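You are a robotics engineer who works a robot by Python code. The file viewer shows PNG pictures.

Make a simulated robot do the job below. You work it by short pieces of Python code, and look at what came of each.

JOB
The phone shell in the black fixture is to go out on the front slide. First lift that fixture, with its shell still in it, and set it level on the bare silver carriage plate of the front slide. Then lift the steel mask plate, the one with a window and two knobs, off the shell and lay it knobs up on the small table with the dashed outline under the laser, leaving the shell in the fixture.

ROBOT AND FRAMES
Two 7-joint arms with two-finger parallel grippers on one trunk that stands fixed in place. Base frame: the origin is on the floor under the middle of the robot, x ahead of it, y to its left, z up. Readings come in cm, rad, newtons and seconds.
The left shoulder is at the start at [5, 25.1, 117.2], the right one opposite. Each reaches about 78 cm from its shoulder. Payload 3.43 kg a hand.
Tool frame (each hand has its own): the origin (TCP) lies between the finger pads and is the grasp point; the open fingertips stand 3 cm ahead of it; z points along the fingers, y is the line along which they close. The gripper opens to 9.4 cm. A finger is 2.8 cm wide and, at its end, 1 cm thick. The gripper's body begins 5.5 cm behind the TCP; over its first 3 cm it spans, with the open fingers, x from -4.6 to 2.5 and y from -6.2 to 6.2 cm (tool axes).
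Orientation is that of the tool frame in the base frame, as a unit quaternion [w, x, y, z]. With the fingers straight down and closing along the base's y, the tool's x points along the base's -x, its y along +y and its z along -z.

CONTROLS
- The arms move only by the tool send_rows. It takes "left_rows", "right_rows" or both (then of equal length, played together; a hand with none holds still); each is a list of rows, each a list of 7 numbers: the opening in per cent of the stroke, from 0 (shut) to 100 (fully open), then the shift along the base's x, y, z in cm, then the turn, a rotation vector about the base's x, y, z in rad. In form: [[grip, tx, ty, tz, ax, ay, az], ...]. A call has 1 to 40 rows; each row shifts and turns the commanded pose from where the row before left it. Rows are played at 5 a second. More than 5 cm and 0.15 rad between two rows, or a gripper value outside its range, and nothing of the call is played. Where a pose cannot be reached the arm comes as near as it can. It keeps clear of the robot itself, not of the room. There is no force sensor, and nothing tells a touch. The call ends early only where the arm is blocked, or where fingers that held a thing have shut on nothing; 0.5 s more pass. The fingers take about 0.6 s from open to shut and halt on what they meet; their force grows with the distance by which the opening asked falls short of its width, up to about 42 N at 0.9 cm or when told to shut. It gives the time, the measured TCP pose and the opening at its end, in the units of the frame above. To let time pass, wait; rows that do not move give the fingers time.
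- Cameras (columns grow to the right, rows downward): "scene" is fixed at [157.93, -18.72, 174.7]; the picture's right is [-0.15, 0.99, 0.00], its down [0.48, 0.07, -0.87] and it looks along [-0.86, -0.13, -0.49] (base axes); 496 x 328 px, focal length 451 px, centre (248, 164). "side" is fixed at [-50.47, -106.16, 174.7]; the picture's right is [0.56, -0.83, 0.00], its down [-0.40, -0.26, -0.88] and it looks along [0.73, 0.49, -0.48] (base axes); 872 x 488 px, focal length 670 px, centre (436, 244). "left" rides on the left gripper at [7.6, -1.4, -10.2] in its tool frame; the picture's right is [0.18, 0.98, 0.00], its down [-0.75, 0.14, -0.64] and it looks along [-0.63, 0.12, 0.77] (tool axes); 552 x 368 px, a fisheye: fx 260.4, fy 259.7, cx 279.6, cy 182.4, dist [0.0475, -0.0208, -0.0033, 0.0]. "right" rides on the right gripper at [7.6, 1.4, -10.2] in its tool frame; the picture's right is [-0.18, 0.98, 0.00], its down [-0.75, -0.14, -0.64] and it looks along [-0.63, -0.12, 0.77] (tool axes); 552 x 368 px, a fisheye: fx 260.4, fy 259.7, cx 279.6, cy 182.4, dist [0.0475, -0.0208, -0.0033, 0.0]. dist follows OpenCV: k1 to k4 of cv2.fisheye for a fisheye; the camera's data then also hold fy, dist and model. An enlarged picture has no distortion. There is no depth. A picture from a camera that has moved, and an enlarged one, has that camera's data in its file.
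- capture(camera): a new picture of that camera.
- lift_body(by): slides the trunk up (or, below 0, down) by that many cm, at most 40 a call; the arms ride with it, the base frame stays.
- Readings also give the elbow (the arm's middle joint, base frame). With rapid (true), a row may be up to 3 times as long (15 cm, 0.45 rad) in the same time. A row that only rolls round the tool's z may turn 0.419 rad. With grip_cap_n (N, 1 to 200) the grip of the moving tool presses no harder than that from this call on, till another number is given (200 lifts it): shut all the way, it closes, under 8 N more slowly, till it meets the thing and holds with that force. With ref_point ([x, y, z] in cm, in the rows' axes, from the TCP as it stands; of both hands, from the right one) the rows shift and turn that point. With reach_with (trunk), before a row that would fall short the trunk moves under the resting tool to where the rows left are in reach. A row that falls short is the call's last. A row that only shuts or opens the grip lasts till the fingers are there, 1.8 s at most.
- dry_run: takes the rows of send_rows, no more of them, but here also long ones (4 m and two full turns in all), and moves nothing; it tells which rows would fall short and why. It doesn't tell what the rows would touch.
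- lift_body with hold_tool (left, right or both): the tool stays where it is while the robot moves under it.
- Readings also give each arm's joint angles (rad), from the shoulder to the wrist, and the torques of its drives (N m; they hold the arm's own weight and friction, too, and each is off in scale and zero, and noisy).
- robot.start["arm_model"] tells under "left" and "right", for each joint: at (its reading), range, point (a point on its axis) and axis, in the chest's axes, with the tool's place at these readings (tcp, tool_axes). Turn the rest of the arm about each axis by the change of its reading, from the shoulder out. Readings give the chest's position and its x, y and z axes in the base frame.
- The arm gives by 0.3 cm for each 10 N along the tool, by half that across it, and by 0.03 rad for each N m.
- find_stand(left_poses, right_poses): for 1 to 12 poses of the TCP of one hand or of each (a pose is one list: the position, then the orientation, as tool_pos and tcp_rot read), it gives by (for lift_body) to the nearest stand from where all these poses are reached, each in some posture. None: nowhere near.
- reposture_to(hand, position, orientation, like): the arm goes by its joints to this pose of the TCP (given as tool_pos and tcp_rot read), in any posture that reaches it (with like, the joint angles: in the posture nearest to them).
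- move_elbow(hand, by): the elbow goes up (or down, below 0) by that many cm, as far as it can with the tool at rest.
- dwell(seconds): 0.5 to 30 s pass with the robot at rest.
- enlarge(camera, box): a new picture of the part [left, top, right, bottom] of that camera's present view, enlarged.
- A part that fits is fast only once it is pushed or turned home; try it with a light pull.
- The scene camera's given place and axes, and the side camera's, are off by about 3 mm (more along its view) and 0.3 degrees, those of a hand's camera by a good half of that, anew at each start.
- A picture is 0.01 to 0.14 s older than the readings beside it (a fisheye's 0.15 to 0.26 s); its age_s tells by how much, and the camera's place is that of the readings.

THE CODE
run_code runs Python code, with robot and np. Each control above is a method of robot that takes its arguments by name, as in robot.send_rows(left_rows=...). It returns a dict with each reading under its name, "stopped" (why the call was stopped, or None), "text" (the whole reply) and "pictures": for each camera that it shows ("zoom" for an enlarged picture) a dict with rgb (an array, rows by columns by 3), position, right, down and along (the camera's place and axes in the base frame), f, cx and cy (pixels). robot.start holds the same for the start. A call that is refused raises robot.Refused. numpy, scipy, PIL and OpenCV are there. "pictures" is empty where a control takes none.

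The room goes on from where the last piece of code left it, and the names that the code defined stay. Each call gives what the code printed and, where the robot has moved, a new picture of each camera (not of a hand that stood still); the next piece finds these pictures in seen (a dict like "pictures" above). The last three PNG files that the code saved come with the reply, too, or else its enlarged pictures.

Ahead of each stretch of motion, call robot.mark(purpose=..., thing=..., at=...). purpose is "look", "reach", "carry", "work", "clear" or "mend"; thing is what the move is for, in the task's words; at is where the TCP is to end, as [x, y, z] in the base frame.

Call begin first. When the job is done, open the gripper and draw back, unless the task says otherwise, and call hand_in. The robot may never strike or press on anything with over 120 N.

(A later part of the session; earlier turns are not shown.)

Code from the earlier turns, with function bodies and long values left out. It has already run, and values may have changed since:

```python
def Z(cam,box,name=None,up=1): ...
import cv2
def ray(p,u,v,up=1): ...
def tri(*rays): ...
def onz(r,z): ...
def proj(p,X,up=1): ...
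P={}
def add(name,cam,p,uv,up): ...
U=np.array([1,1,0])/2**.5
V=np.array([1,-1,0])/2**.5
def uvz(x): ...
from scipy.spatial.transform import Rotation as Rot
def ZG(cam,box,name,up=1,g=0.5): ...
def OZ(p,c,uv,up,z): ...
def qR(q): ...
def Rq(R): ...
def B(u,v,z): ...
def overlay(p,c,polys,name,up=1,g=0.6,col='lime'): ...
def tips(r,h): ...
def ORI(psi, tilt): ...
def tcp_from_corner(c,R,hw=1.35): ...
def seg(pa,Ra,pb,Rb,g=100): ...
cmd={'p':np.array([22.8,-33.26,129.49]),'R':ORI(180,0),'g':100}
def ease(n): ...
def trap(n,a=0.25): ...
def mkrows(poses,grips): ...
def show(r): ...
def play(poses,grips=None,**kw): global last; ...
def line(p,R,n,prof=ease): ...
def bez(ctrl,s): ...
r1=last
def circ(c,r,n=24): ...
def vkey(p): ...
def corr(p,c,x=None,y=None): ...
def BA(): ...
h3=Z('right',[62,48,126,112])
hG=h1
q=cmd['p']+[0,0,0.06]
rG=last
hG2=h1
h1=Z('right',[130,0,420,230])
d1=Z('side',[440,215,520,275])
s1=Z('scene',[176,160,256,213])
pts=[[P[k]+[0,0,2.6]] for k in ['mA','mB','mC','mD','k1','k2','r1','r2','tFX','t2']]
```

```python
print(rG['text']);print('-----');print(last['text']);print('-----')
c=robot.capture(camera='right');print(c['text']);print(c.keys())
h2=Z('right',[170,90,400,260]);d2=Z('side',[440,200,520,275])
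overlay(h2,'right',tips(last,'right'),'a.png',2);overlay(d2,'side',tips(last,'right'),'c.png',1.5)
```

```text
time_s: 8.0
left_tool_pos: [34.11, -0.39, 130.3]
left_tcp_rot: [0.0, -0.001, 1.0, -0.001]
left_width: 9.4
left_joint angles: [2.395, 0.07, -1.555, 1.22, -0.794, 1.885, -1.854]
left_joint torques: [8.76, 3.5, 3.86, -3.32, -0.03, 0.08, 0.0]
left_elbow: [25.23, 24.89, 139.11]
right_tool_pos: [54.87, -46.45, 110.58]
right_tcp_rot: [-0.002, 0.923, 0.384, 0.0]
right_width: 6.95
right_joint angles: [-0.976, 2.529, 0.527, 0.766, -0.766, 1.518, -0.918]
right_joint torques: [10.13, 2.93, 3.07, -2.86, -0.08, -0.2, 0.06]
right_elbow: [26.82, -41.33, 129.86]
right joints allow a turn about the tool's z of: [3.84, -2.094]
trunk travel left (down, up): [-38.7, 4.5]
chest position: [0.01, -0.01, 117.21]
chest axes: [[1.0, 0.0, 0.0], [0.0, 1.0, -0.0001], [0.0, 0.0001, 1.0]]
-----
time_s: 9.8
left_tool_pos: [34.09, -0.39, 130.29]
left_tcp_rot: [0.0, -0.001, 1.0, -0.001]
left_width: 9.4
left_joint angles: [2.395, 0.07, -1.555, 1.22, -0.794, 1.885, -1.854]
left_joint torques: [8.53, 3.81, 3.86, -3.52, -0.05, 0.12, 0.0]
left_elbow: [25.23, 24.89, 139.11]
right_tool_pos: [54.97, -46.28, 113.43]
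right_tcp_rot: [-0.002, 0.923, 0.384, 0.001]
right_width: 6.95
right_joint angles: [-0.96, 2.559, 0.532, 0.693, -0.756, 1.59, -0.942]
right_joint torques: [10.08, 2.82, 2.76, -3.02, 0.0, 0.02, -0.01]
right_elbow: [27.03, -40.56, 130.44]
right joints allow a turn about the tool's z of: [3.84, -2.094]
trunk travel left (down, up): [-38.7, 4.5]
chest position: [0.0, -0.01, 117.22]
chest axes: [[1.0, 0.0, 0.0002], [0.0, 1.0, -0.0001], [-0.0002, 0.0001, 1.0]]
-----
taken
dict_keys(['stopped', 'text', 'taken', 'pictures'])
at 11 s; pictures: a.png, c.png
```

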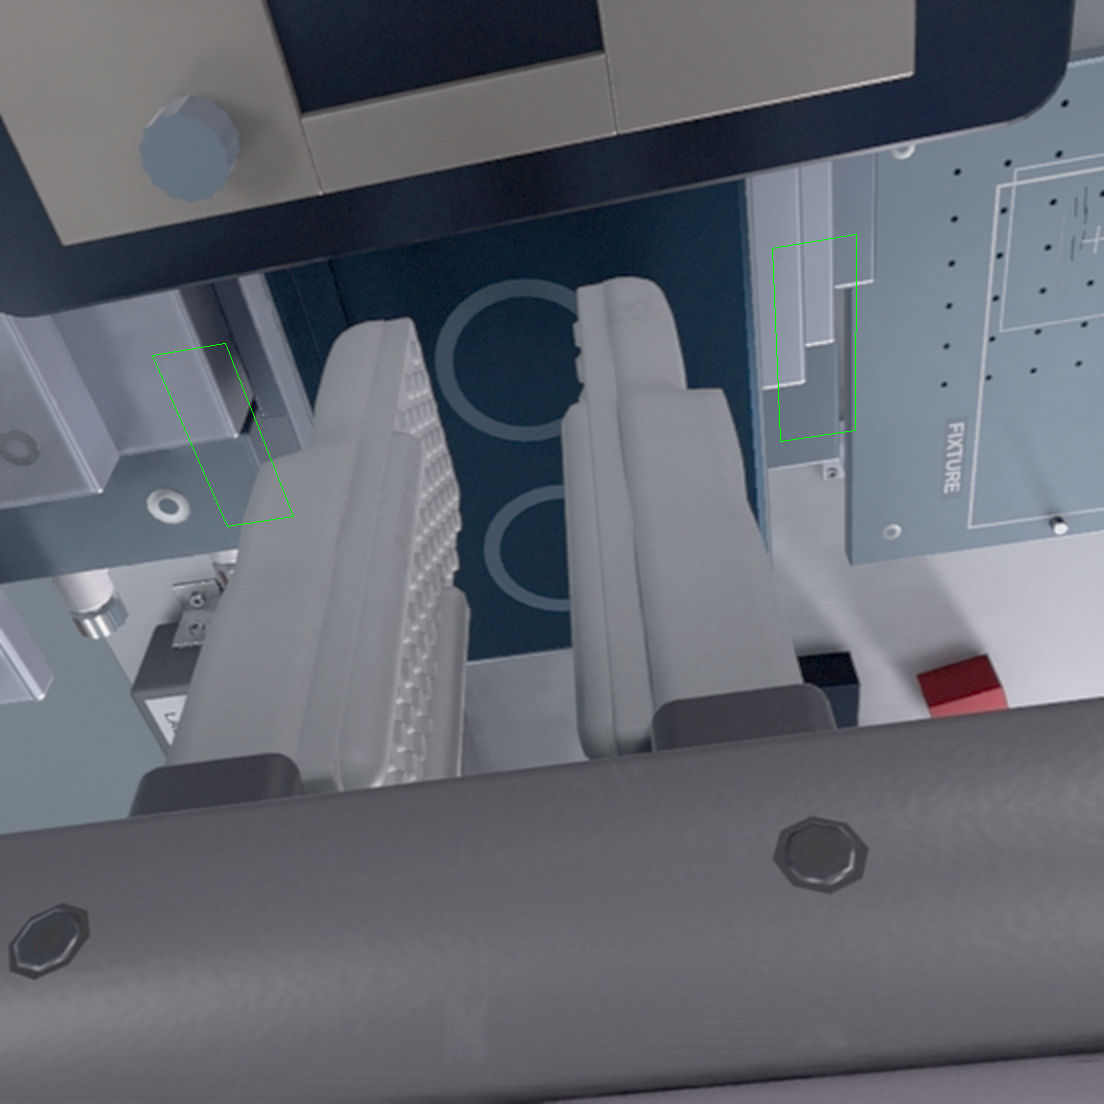

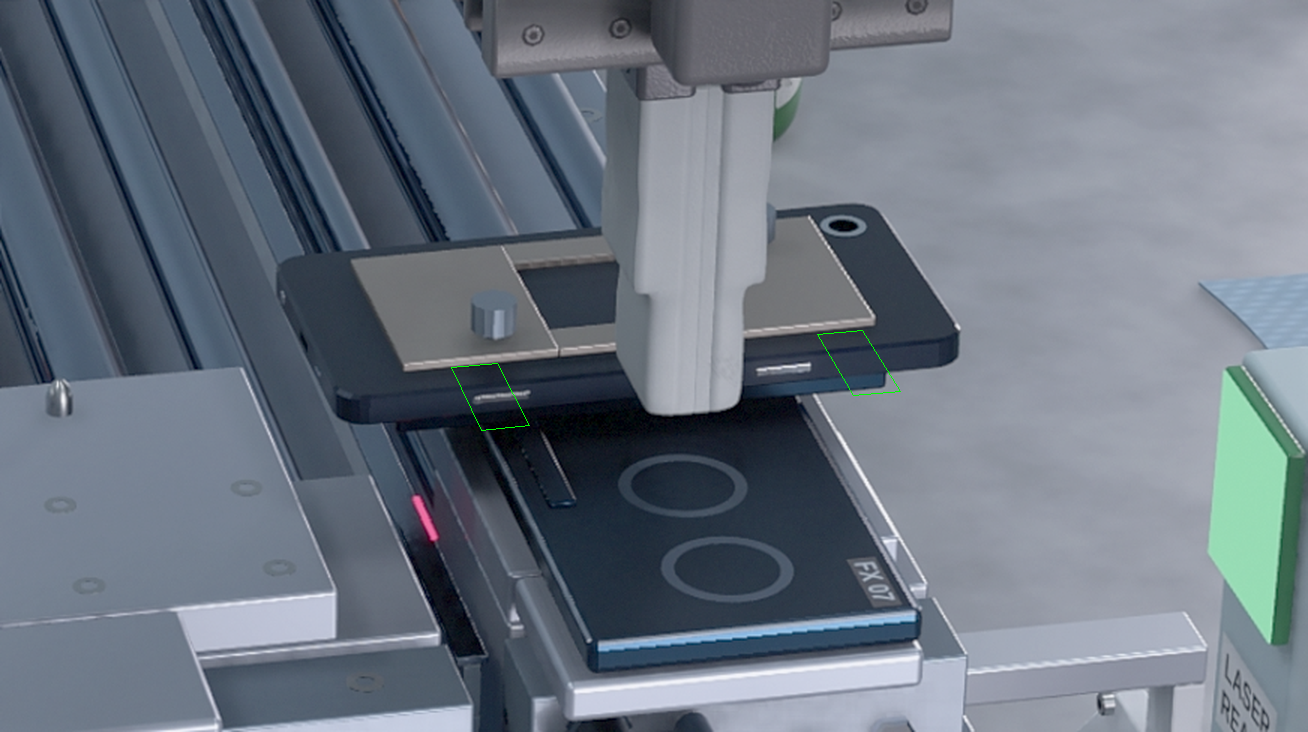

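```python
rL=last;hL=h1
for k,uv in {'r1':(601,803),'r2':(577,681),'scr1':(244,737),'scr2':(103,760),'scr3':(15,638),'scr4':(173,608),'cross':(949,600),'ts4':(1036,760),'o1':(885,566),'o2':(1029,540)}.items(): add(k,'right',hL,uv,2)
for k,uv in {'mA':(880,544),'mB':(916,66),'mC':(21,291),'mD':(221,661),'k1':(776,222),'k2':(311,598),'r1':(603,870),'r2':(575,742),'scr2':(44,822),'scr1':(201,797),'cross':(970,619),'ts4':(1058,784)}.items(): add(k,'right',hG2,uv,2)
add('fa','scene',s1,(465,158),2);add('fa','side',d1,(495,350),1.5);add('fa','right',hL,(420,785),2)
add('fb','scene',s1,(527,205),2);add('fb','right',hL,(378,672),2)
add('fc','side',d1,(912,308),1.5);add('fc','right',hL,(750,735),2)
add('fd','scene',s1,(252,313),2);add('fd','side',d1,(866,236),1.5);add('fd','right',hL,(747,606),2)
BA()
for k in ['r1','r2','scr1','scr3','k1','k2','cross']: print(k,uvz(P[k]))
RL=qR(rL['right_tcp_rot'])
for k in ['fa','fb','fc','fd']: print(k,uvz(P[k]),RL.inv().apply(P[k]-rL['right_tool_pos']))
a=ZG('right',[230,100,330,200],'a.png',2,0.7);b=ZG('side',[462,215,502,250],'b.png',1.5,0.7);c=ZG('scene',[190,165,235,195],'c.png',2,0.7)
```

```text
scene [-0.01  0.12  0.2 ] [-0.2   0.06  0.21]
side [-0.18  0.01  0.02] [ 0.01 -0.15 -0.06]
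left [ 0.01 -0.07 -0.16] [-0.08  0.11  0.  ]
right [0.08 0.11 0.1 ] [ 0.04 -0.04 -0.05]
[ 15.15 -31.81 139.7 ] [ 0.    0.02 -0.01] [-0.02 -0.05  0.03]
[ 26.45  -1.71 140.55] [ 0.   -0.01 -0.01] [-0.03  0.04  0.  ]
[ 61.05 -42.17 125.2 ] [-0.01  0.02 -0.11] [ 0.02  0.24 -0.3 ]
[ 61.41 -41.93 123.64] [ 0.04 -0.11  0.05] [ 0.06 -0.05  0.07]
[ 61.48 -42.08 120.93] [ 0.03 -0.06  0.08] [-0.01 -0.09  0.08]
[ 61.56 -42.   120.73] [-0.05  0.13 -0.01] [-0.05 -0.06  0.09]
rms 0.49124242424252723 3.4665540728471074
r1 [  1.85  71.65 108.27]
r2 [  5.46  71.66 108.26]
scr1 [  5.03  62.93 107.5 ]
scr3 [  8.54  58.92 107.49]
k1 [ 13.08  75.27 110.64]
k2 [ 10.07  68.67 110.64]
cross [-5.83 89.98 84.97]
fa [  4.74  68.04 110.44] [-1.4  -3.55  3.  ]
fb [  7.61  68.15 110.61] [ 1.46 -3.43  2.83]
fc [  4.76  75.22 110.47] [-1.4   3.63  2.94]
fd [  7.57  75.24 110.39] [1.4  3.66 3.03]
at 11 s; pictures: a.png, b.png, c.png
```

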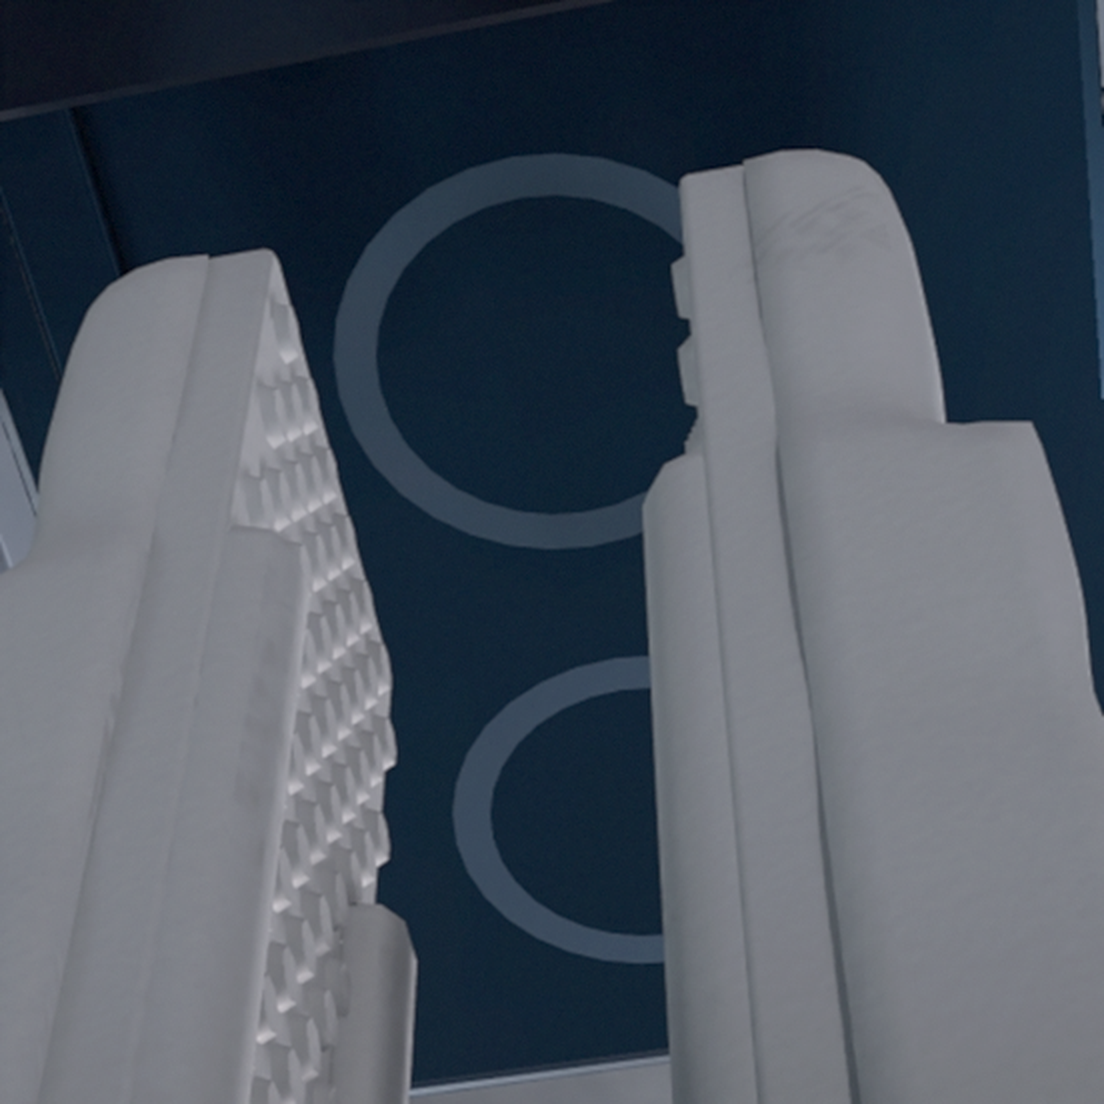

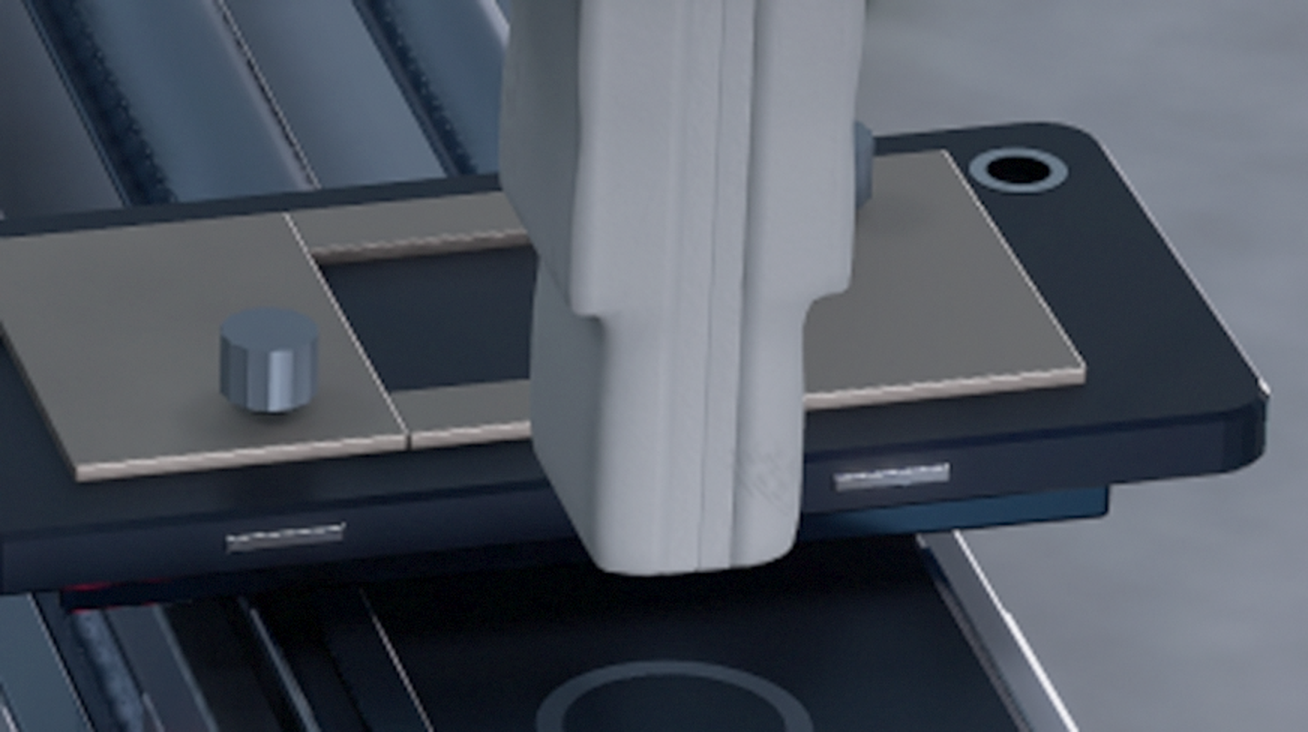

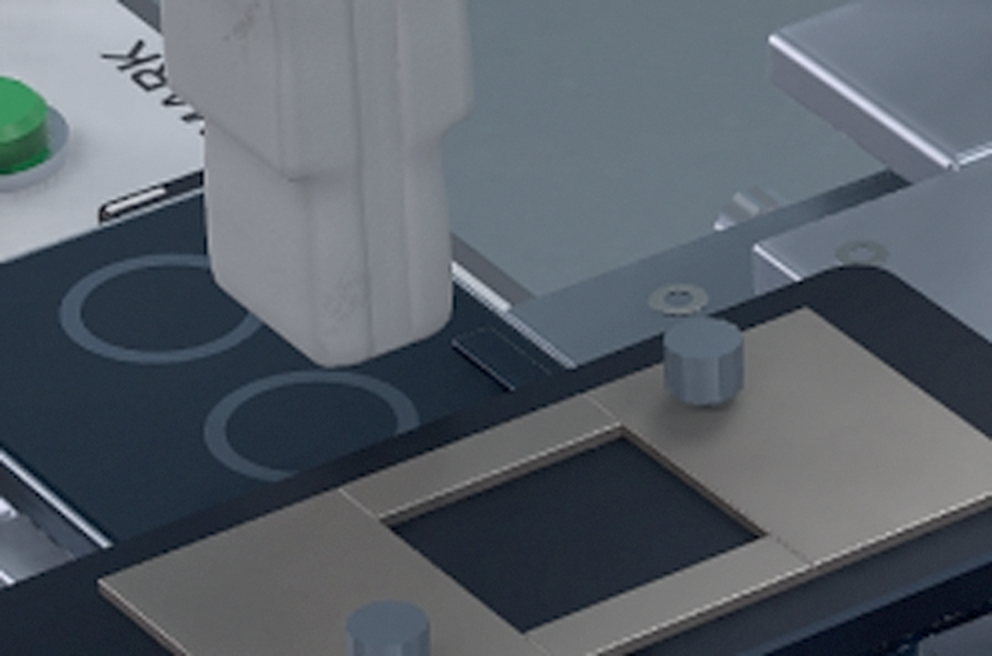

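```python
AM=robot.start['arm_model']['right']
def FK(q,chest=(0,0,117.2),full=False):
    R=np.eye(3);t=np.zeros(3);pts=[]
    for i in range(7):
        a=np.array(AM['axis'][i]);a=a/np.linalg.norm(a);p=np.array(AM['point'][i])
        pts.append(R@p+t+chest)
        Ri=Rot.from_rotvec(a*(q[i]-AM['at'][i])).as_matrix()
        t=t+R@(p-Ri@p);R=R@Ri
    tcp=R@np.array(AM['tcp'])+t+chest;Rt=Rot.from_matrix(R@np.array(AM['tool_axes']).T)
    return (tcp,Rt,np.array(pts)) if full else (tcp,Rt)
qs=[r1['right_joint angles'],[-0.976, 2.531, 0.527, 0.766, -0.766, 1.517, -0.909],rG['right_joint angles'],rL['right_joint angles']]
for q,h in zip(qs,[h3,hG,hG2,hL]):
    p,R=FK(q);cc=corr(h,'right')
    print(uvz(p),np.degrees(uvz((R*ORI(45,0).inv()).as_rotvec())),'cam',uvz(cc['position']),uvz(h['position']), np.round(uvz(cc['along'])*57.3,2),np.round(uvz(cc['right'])*57.3,2))
```

```text
[  5.77  71.63 114.99] [0.13 0.05 0.2 ] cam [ 13.24  73.04 125.3 ] [ 13.35  72.99 125.2 ] [-36.19  -6.56 -43.94] [-9.94 56.43 -0.24]
[  6.16  71.72 110.65] [ 0.09  0.13 -0.27] cam [ 13.55  73.31 120.83] [ 13.72  73.23 120.93] [-36.    -7.22 -43.99] [-10.91  56.25  -0.3 ]
[  6.07  71.73 110.62] [0.18 0.15 0.16] cam [ 13.58  73.22 120.82] [ 13.83  73.23 120.73] [-36.11  -6.89 -43.95] [-10.41  56.35  -0.28]
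[  6.14  71.68 113.38] [0.06 0.12 0.19] cam [ 13.66  73.17 123.54] [ 13.77  73.07 123.64] [-36.05  -6.78 -44.02] [-10.39  56.35  -0.17]
at 11 s; pictures: none, as the robot has not moved
```

```python
for uv in [(400,622),(720,562)]: print('shell edge',OZ(hL,'right',uv,2,109.6))
tg=B(6.35,71.64,110.52)
robot.mark(purpose='mend',thing='black fixture',at=tg.tolist())
r=play([(cmd['p'],cmd['R'])],[81])
if r['right_width']>7.35:
    r=play(line(tg,ORI(45.1,0),5))
print(uvz(FK(r['right_joint angles'])[0]))
h1=Z('right',[130,0,420,230]);d1=Z('side',[450,230,510,275])
overlay(h1,'right',tips(last,'right'),'a.png',2);overlay(d1,'side',[],'c.png',1.5)
```

```text
shell edge [  8.11  68.57 109.6 ]
shell edge [  8.17  74.91 109.6 ]
stopped None t 12.0 pos [ 54.96 -46.3  113.38] uvz [  6.12  71.6  113.38] err [ 0.02 -0.08  0.1 ] roterr deg [0.21 0.09 0.28] w 7.61
 q [-0.962, 2.559, 0.531, 0.695, -0.756, 1.59, -0.942] tau [9.89, 3.18, 2.85, -3.13, 0.0, 0.02, -0.03] elbow [26.99, -40.76, 130.17] chest [0.01, -0.02, 117.21]
stopped None t 13.3 pos [ 55.13 -46.17 110.46] uvz [  6.34  71.63 110.46] err [-0.01 -0.01 -0.06] roterr deg [0.21 0.09 0.08] w 7.61
 q [-0.988, 2.52, 0.571, 0.768, -0.801, 1.525, -0.902] tau [9.83, 3.08, 3.12, -3.2, 0.05, -0.02, -0.06] elbow [26.8, -41.6, 129.45] chest [0.0, -0.02, 117.19]
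[  6.33  71.64 110.52]
at 13 s; pictures: scene, right, side, a.png, c.png
```

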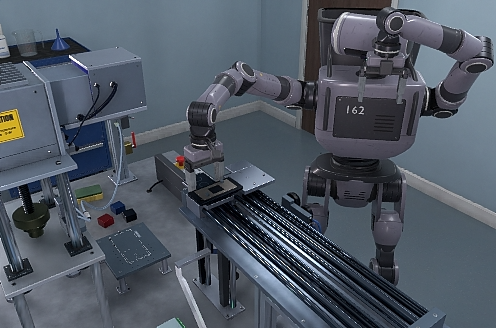

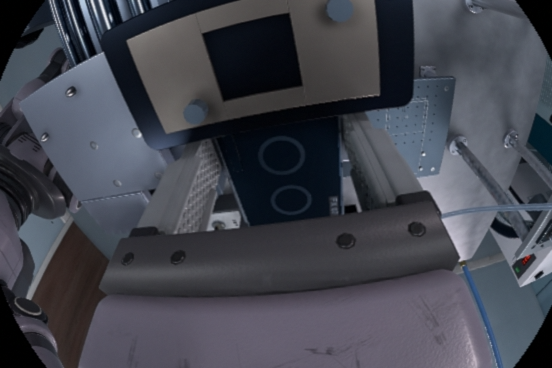

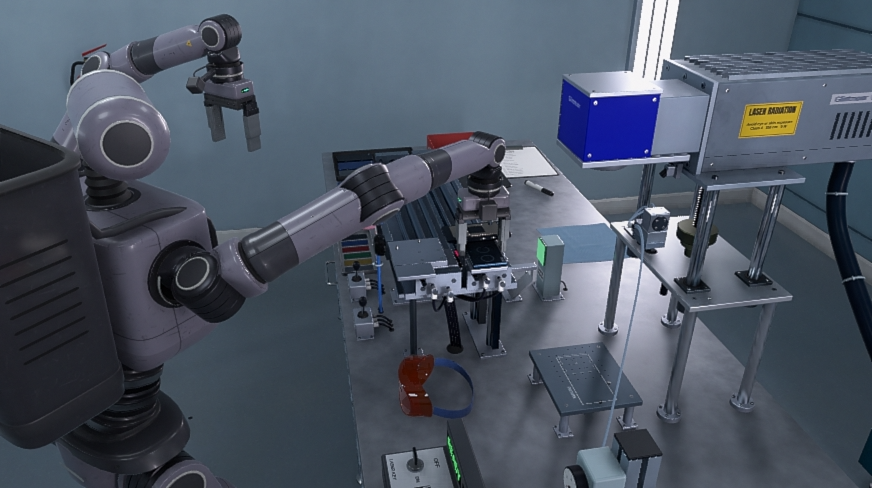

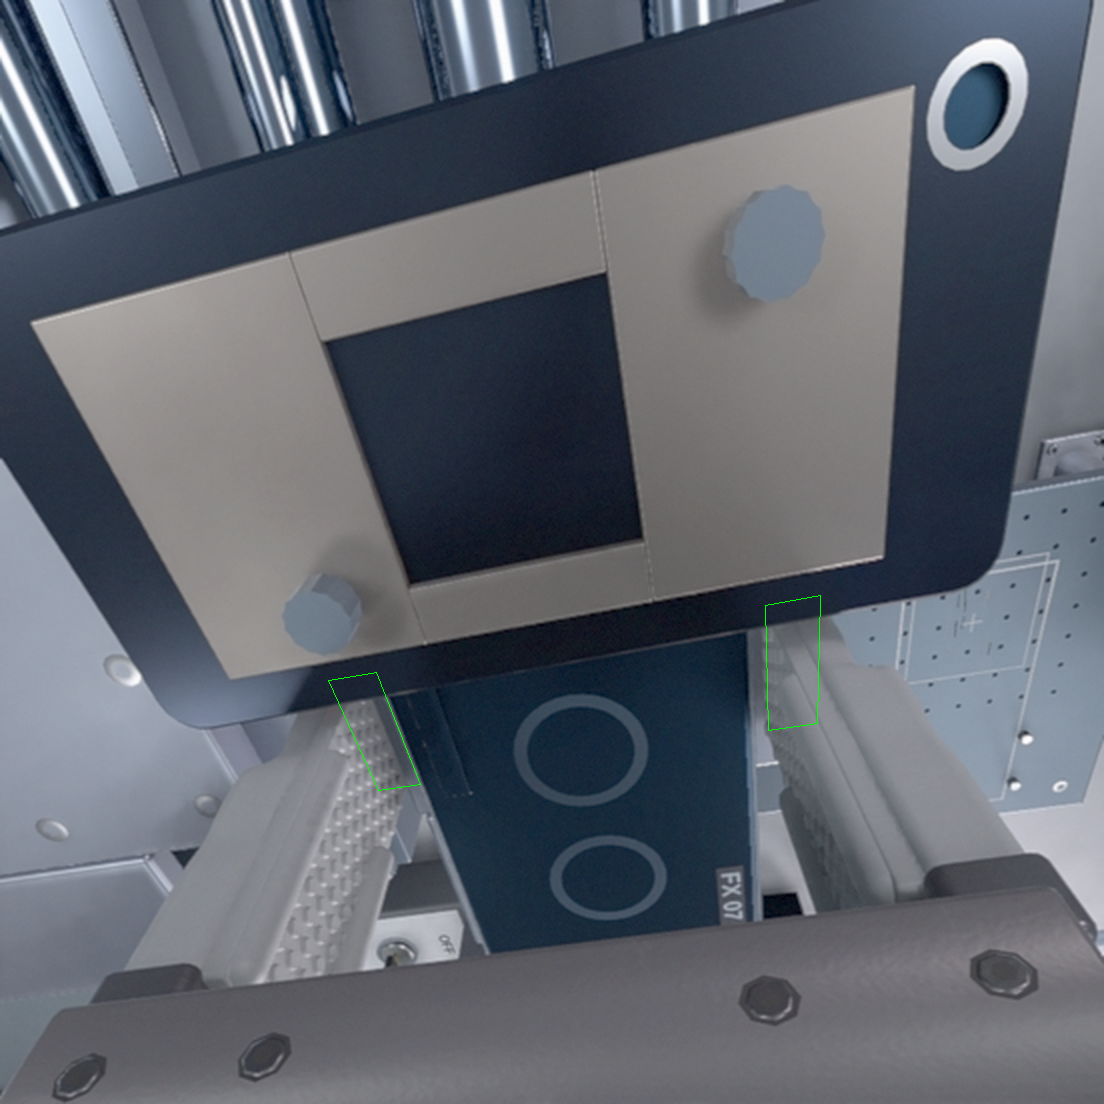

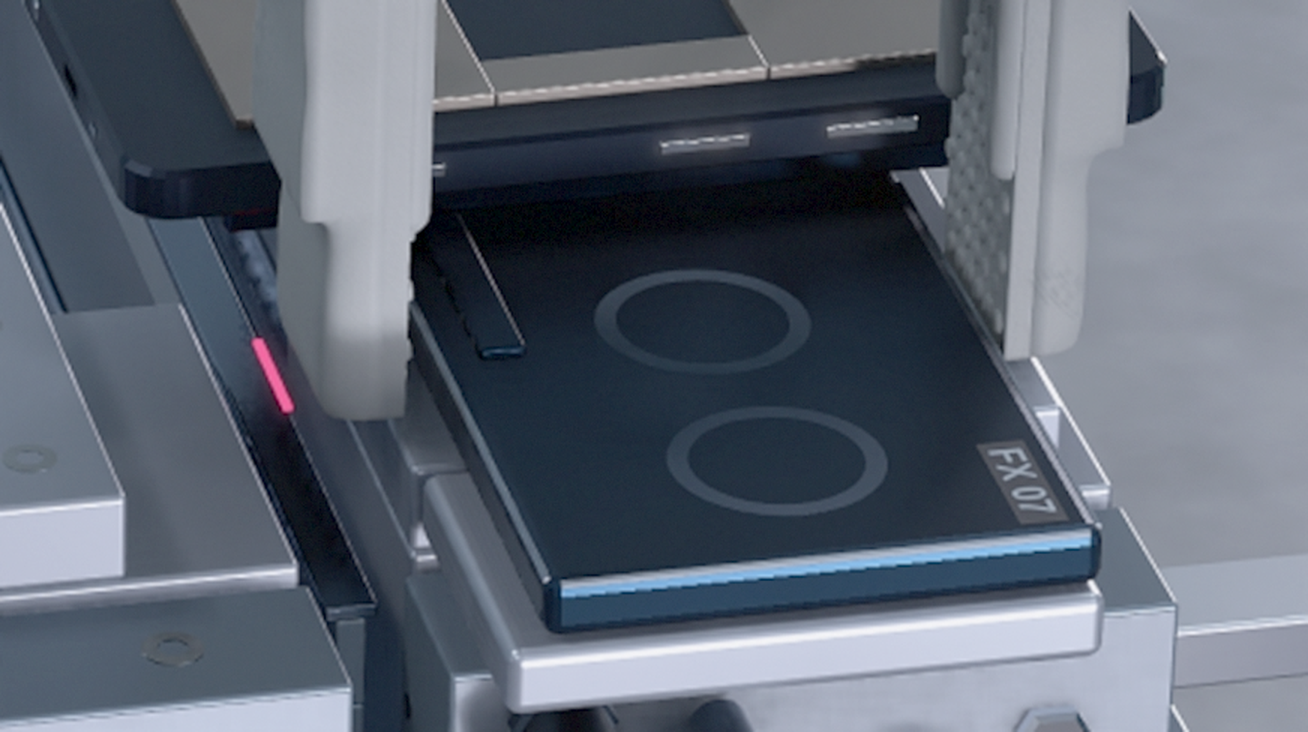

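```python
dPre=d1
r=play([(cmd['p'],cmd['R'])],[0])
r=robot.dwell(seconds=1.0);show(r);last=r;rG=r
print(uvz(FK(r['right_joint angles'])[0]))
hG3=Z('right',[130,0,420,230]);dG=Z('side',[450,230,510,275]);sG=Z('scene',[180,168,250,214])
overlay(hG3,'right',tips(last,'right'),'a.png',2);overlay(dG,'side',[],'c.png',1.5)
```

```text
stopped None t 14.4 pos [ 55.16 -46.21 110.46] uvz [  6.33  71.68 110.46] err [-0.02  0.04 -0.06] roterr deg [0.21 0.09 0.08] w 6.96
 q [-0.99, 2.522, 0.571, 0.764, -0.801, 1.525, -0.906] tau [10.23, 2.85, 3.16, -2.7, -0.03, -0.27, 0.07] elbow [26.8, -41.6, 129.45] chest [0.01, -0.02, 117.19]
stopped None t 15.4 pos [ 55.16 -46.21 110.46] uvz [  6.33  71.68 110.46] err [-0.02  0.04 -0.06] roterr deg [0.17 0.19 0.08] w 6.96
 q [-0.99, 2.52, 0.571, 0.766, -0.801, 1.525, -0.904] tau [9.93, 3.22, 3.13, -3.19, 0.1, 0.12, -0.06] elbow [26.8, -41.6, 129.45] chest [0.01, -0.02, 117.19]
[  6.31  71.67 110.46]
at 15 s; pictures: scene, right, side, a.png, c.png
```

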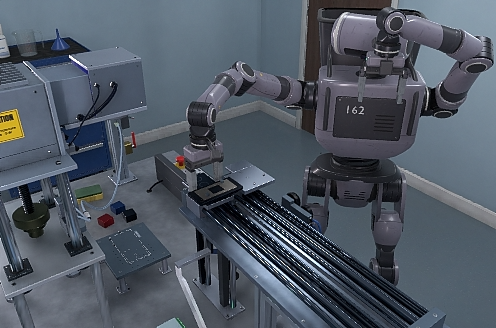

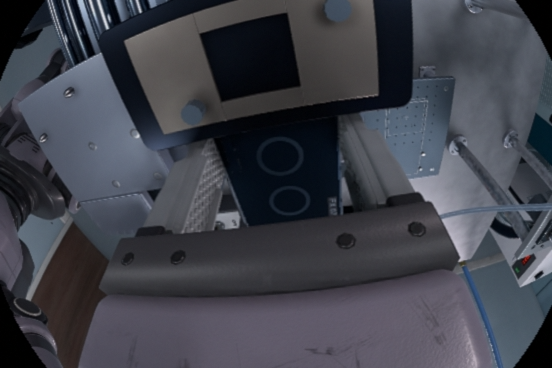

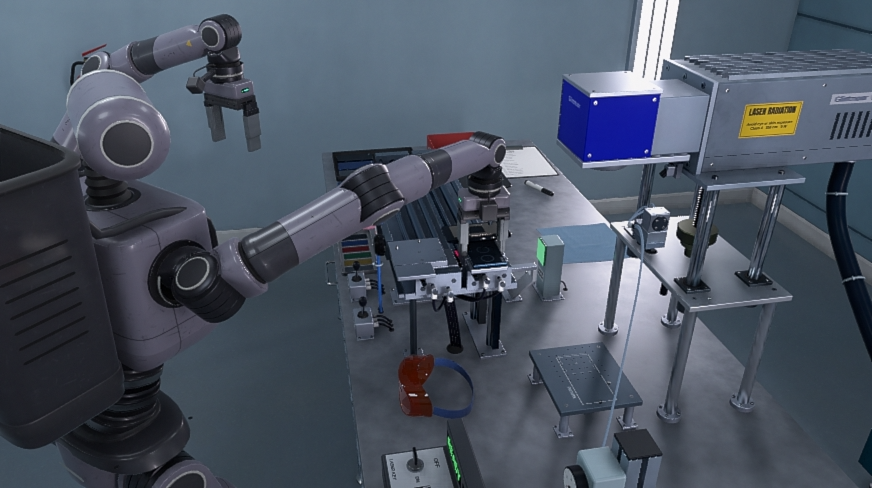

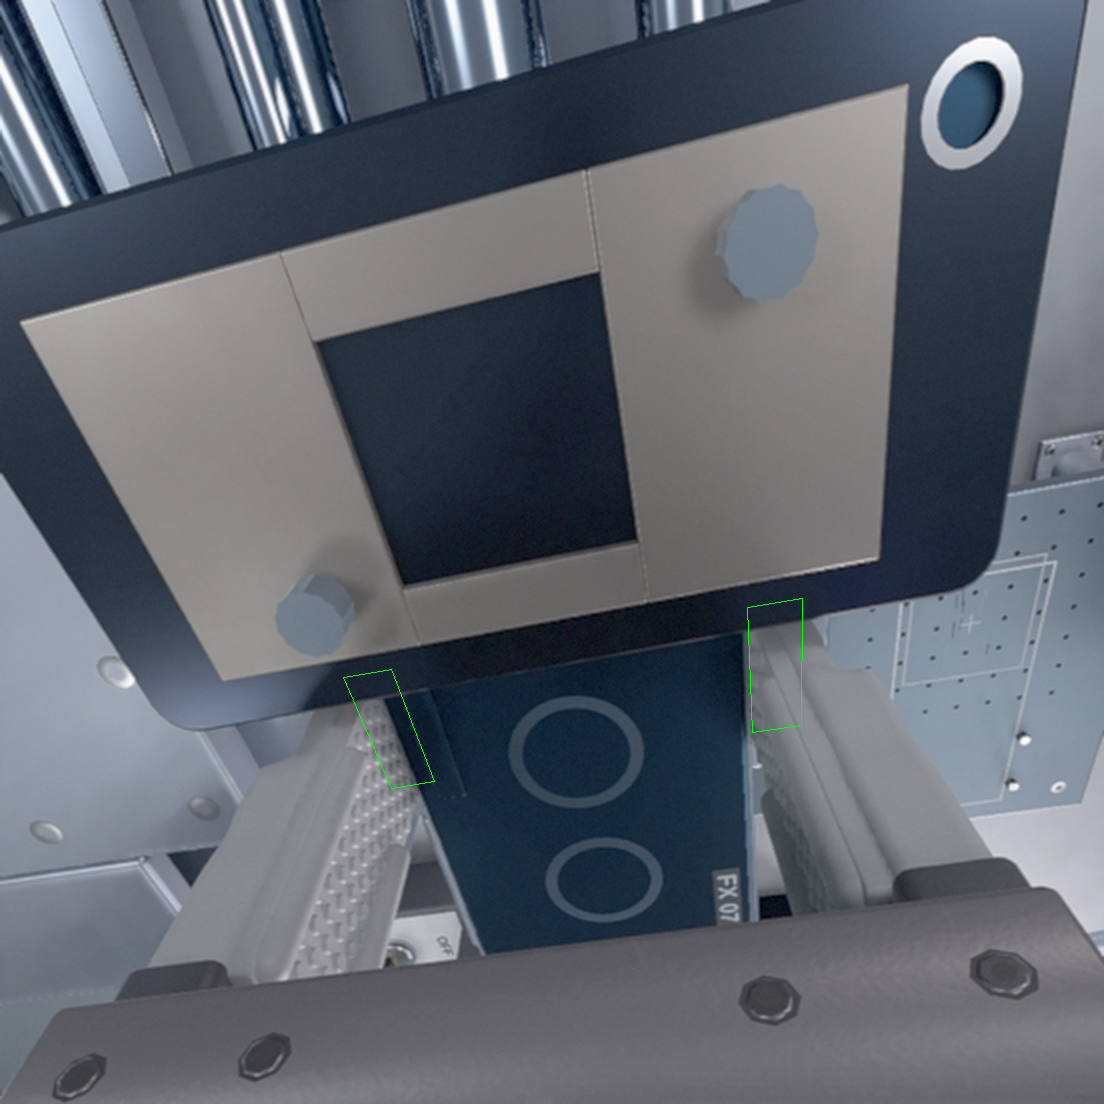

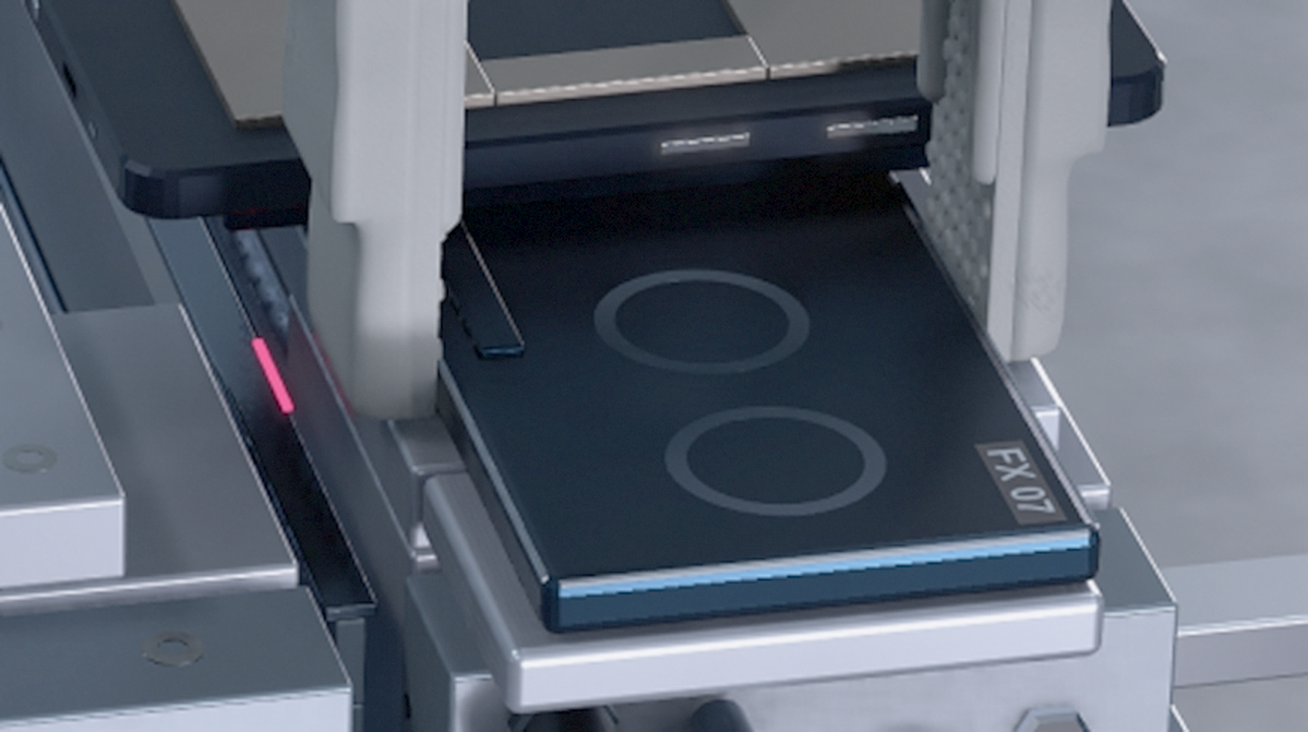

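```python
cmdG=dict(cmd)
def track(a,b,pts,up,w=22,s=45):
    A=cv2.GaussianBlur(np.sqrt(a['rgb'].astype(np.float32).mean(2)),(0,0),1);Bm=cv2.GaussianBlur(np.sqrt(b['rgb'].astype(np.float32).mean(2)),(0,0),1)
    m=w+s;A=cv2.copyMakeBorder(A,m,m,m,m,cv2.BORDER_REPLICATE);Bm=cv2.copyMakeBorder(Bm,m,m,m,m,cv2.BORDER_REPLICATE)
    out={}
    for k,(x,y) in pts.items():
        x=int(round(x/up))+m;y=int(round(y/up))+m
        R=cv2.matchTemplate(Bm[y-m:y+m+1,x-m:x+m+1],A[y-w:y+w+1,x-w:x+w+1],cv2.TM_CCOEFF_NORMED)
        j,i=np.unravel_index(R.argmax(),R.shape);dx=dy=0
        if 0<i<2*s and 0<j<2*s:
            dx=(R[j,i-1]-R[j,i+1])/(2*(R[j,i-1]-2*R[j,i]+R[j,i+1]));dy=(R[j-1,i]-R[j+1,i])/(2*(R[j-1,i]-2*R[j,i]+R[j+1,i]))
        out[k]=(round(float((i+dx-s)*up),1),round(float((j+dy-s)*up),1),round(float(R.max()),2))
    return out
HP={'mA':(879,557),'mB':(908,85),'mC':(21,322),'mD':(222,680),'k1':(768,243),'k2':(314,616),'FX':(726,880),'win':(316,342)}
robot.mark(purpose='carry',thing='black fixture with its shell',at=(cmd['p']-14.53*V).tolist())
r=play(line(cmd['p']+[0,0,0.5]+0.03*V,cmd['R'],4))
print(uvz(FK(r['right_joint angles'])[0]))
h1=Z('right',[130,0,420,230]);d1=Z('side',[450,230,510,275]);s1=Z('scene',[180,168,250,214])
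print(track(hG3,h1,HP,2))
print(track(dG,d1,{'r1':(690,462),'r2':(620,322),'FX':(1020,480),'btn':(705,142),'finger':(990,175)},1.5))
overlay(h1,'right',[],'a.png',2);overlay(s1,'scene',[],'b.png',2.5);overlay(d1,'side',[],'c.png',1.5)
```

```text
stopped None t 16.4 pos [ 55.13 -46.23 110.71] uvz [  6.29  71.67 110.71] err [-0.06  0.   -0.31] roterr deg [ 0.32 -0.49  0.18] w 6.96
 q [-0.995, 2.532, 0.569, 0.742, -0.799, 1.546, -0.915] tau [12.55, 3.7, 4.18, -4.06, 0.09, -0.6, 0.06] elbow [27.22, -41.59, 129.57] chest [0.04, -0.04, 117.19]
[  6.26  71.7  110.8 ]
{'mA': (-0.0, -0.1, 1.0), 'mB': (-0.1, 0.1, 1.0), 'mC': (0.1, 0.1, 1.0), 'mD': (-0.5, 0.2, 0.99), 'k1': (-0.1, 0.2, 1.0), 'k2': (-0.1, -0.1, 1.0), 'FX': (-0.3, -1.6, 0.97), 'win': (-0.0, 0.0, 1.0)}
{'r1': (3.1, -22.5, 0.99), 'r2': (2.6, -19.3, 0.99), 'FX': (3.0, -22.3, 0.99), 'btn': (-6.3, -16.5, 0.99), 'finger': (2.5, -19.5, 1.0)}
at 16 s; pictures: scene, side, a.png, b.png, c.png
```

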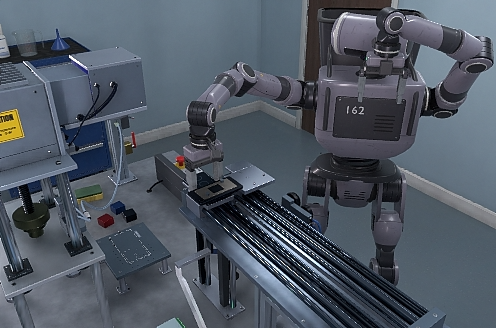

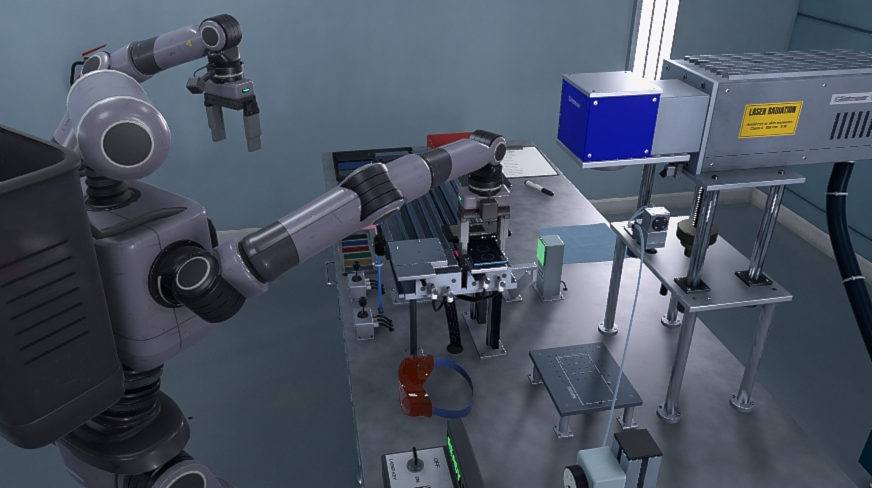

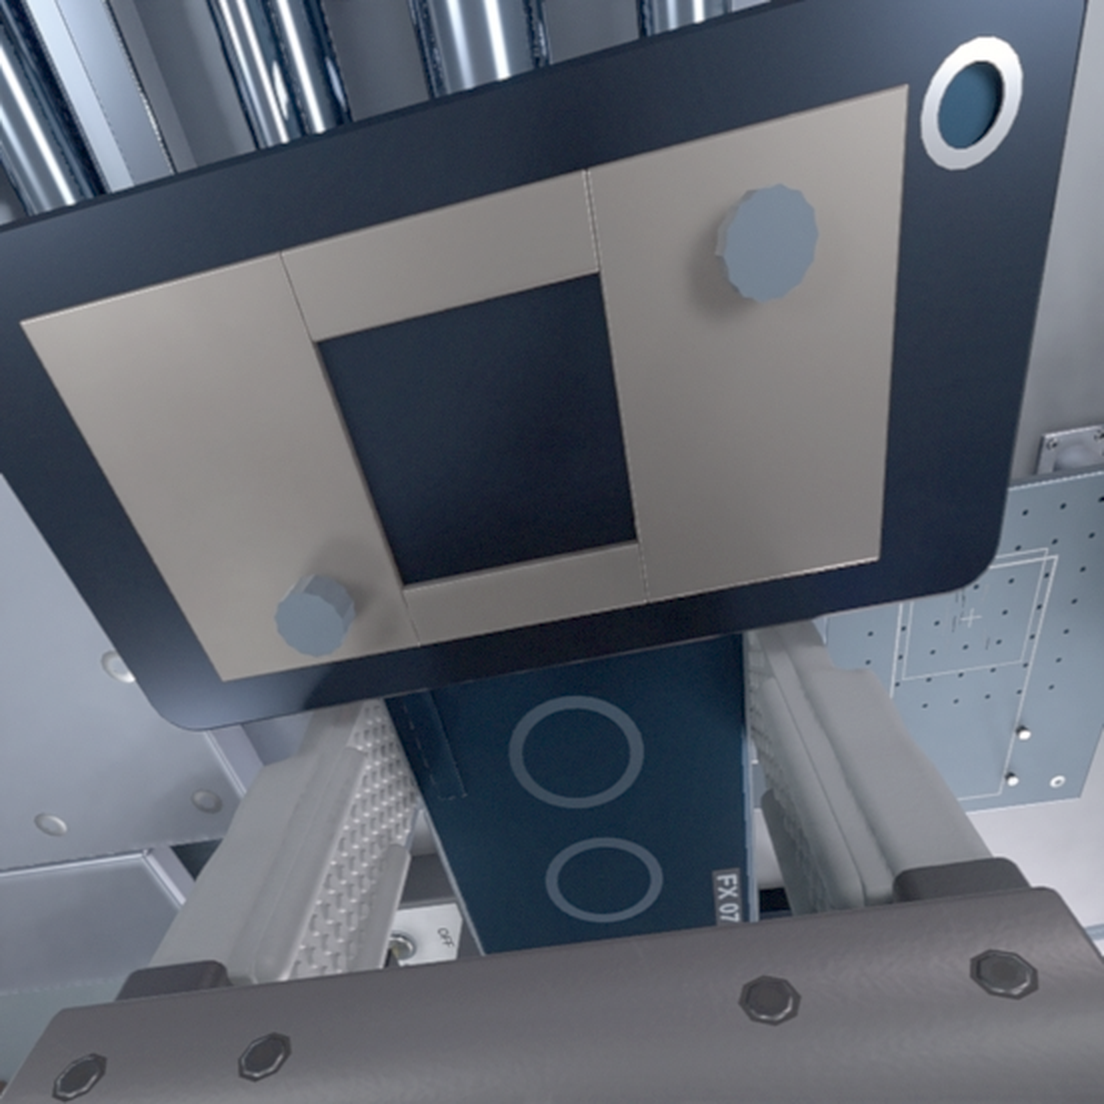

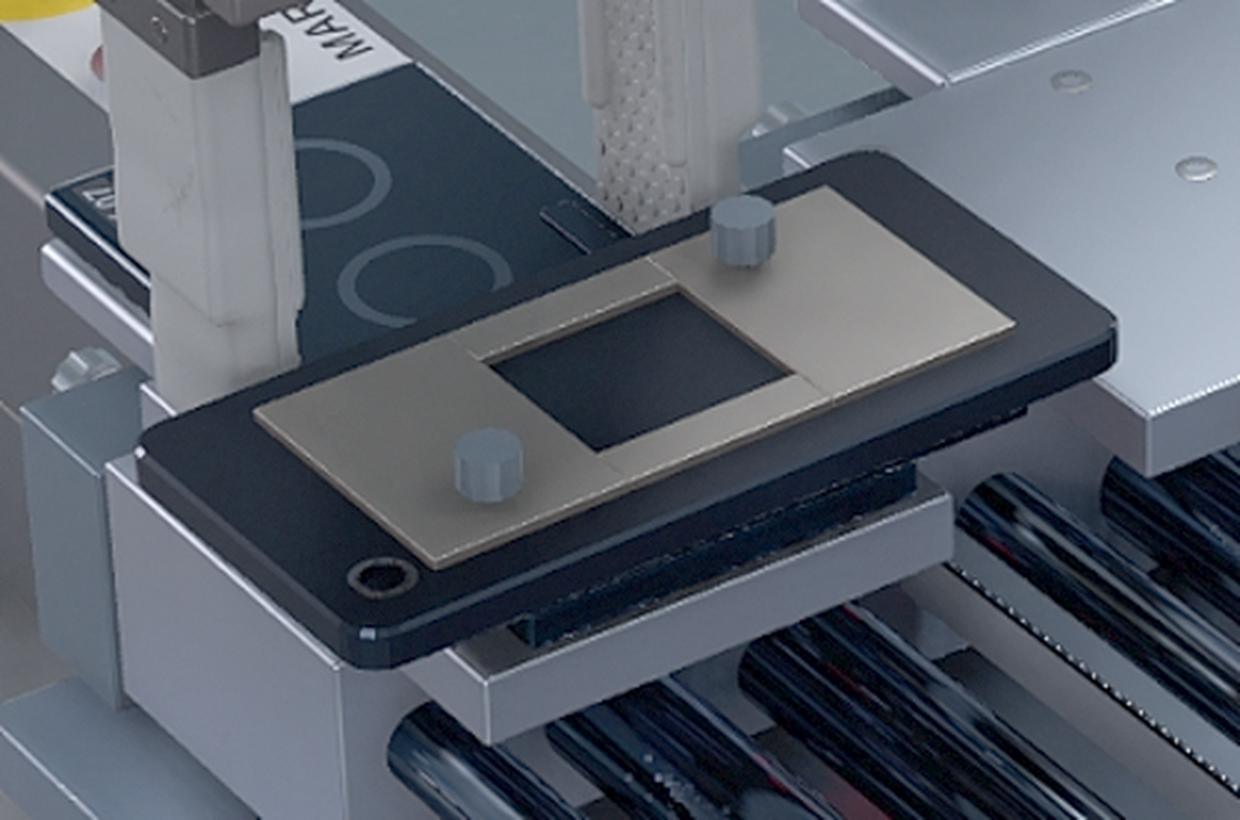

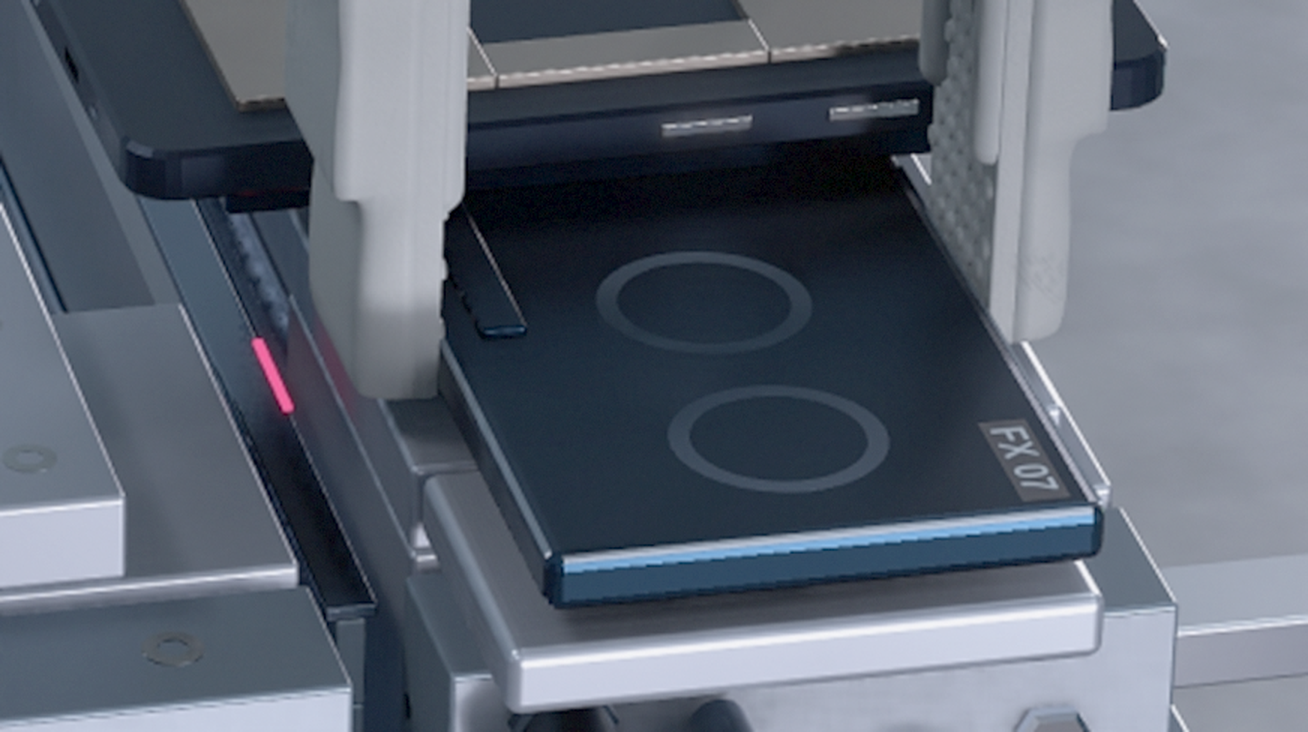

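```python
dR=Rot.from_rotvec(np.radians(0.55*V-0.15*U))
r=play(line(cmd['p']+[0,0,0.7],dR*cmd['R'],5))
print(uvz(FK(r['right_joint angles'])[0]))
h1=Z('right',[130,0,420,230]);d1=Z('side',[450,230,510,275]);s1=Z('scene',[180,168,250,214])
print(track(hG3,h1,HP,2))
overlay(s1,'scene',[],'b.png',2.5);overlay(d1,'side',[],'c.png',1.5)
```

```text
stopped None t 17.8 pos [ 55.26 -46.27 111.45] uvz [  6.36  71.79 111.45] err [ 0.01  0.12 -0.27] roterr deg [ 0.09 -0.7   0.29] w 6.96
 q [-0.981, 2.534, 0.569, 0.742, -0.799, 1.55, -0.915] tau [11.95, 3.96, 3.94, -3.86, 0.12, -0.1, -0.04] elbow [26.81, -41.39, 129.91] chest [0.06, -0.05, 117.19]
[  6.36  71.67 111.52]
{'mA': (0.0, -0.2, 1.0), 'mB': (0.0, -0.1, 1.0), 'mC': (0.1, -0.1, 1.0), 'mD': (-0.1, -0.5, 0.99), 'k1': (-0.1, -0.4, 1.0), 'k2': (-0.1, -0.2, 1.0), 'FX': (-0.4, -2.0, 0.95), 'win': (0.1, -0.1, 1.0)}
at 18 s; pictures: scene, right, side, b.png, c.png
```

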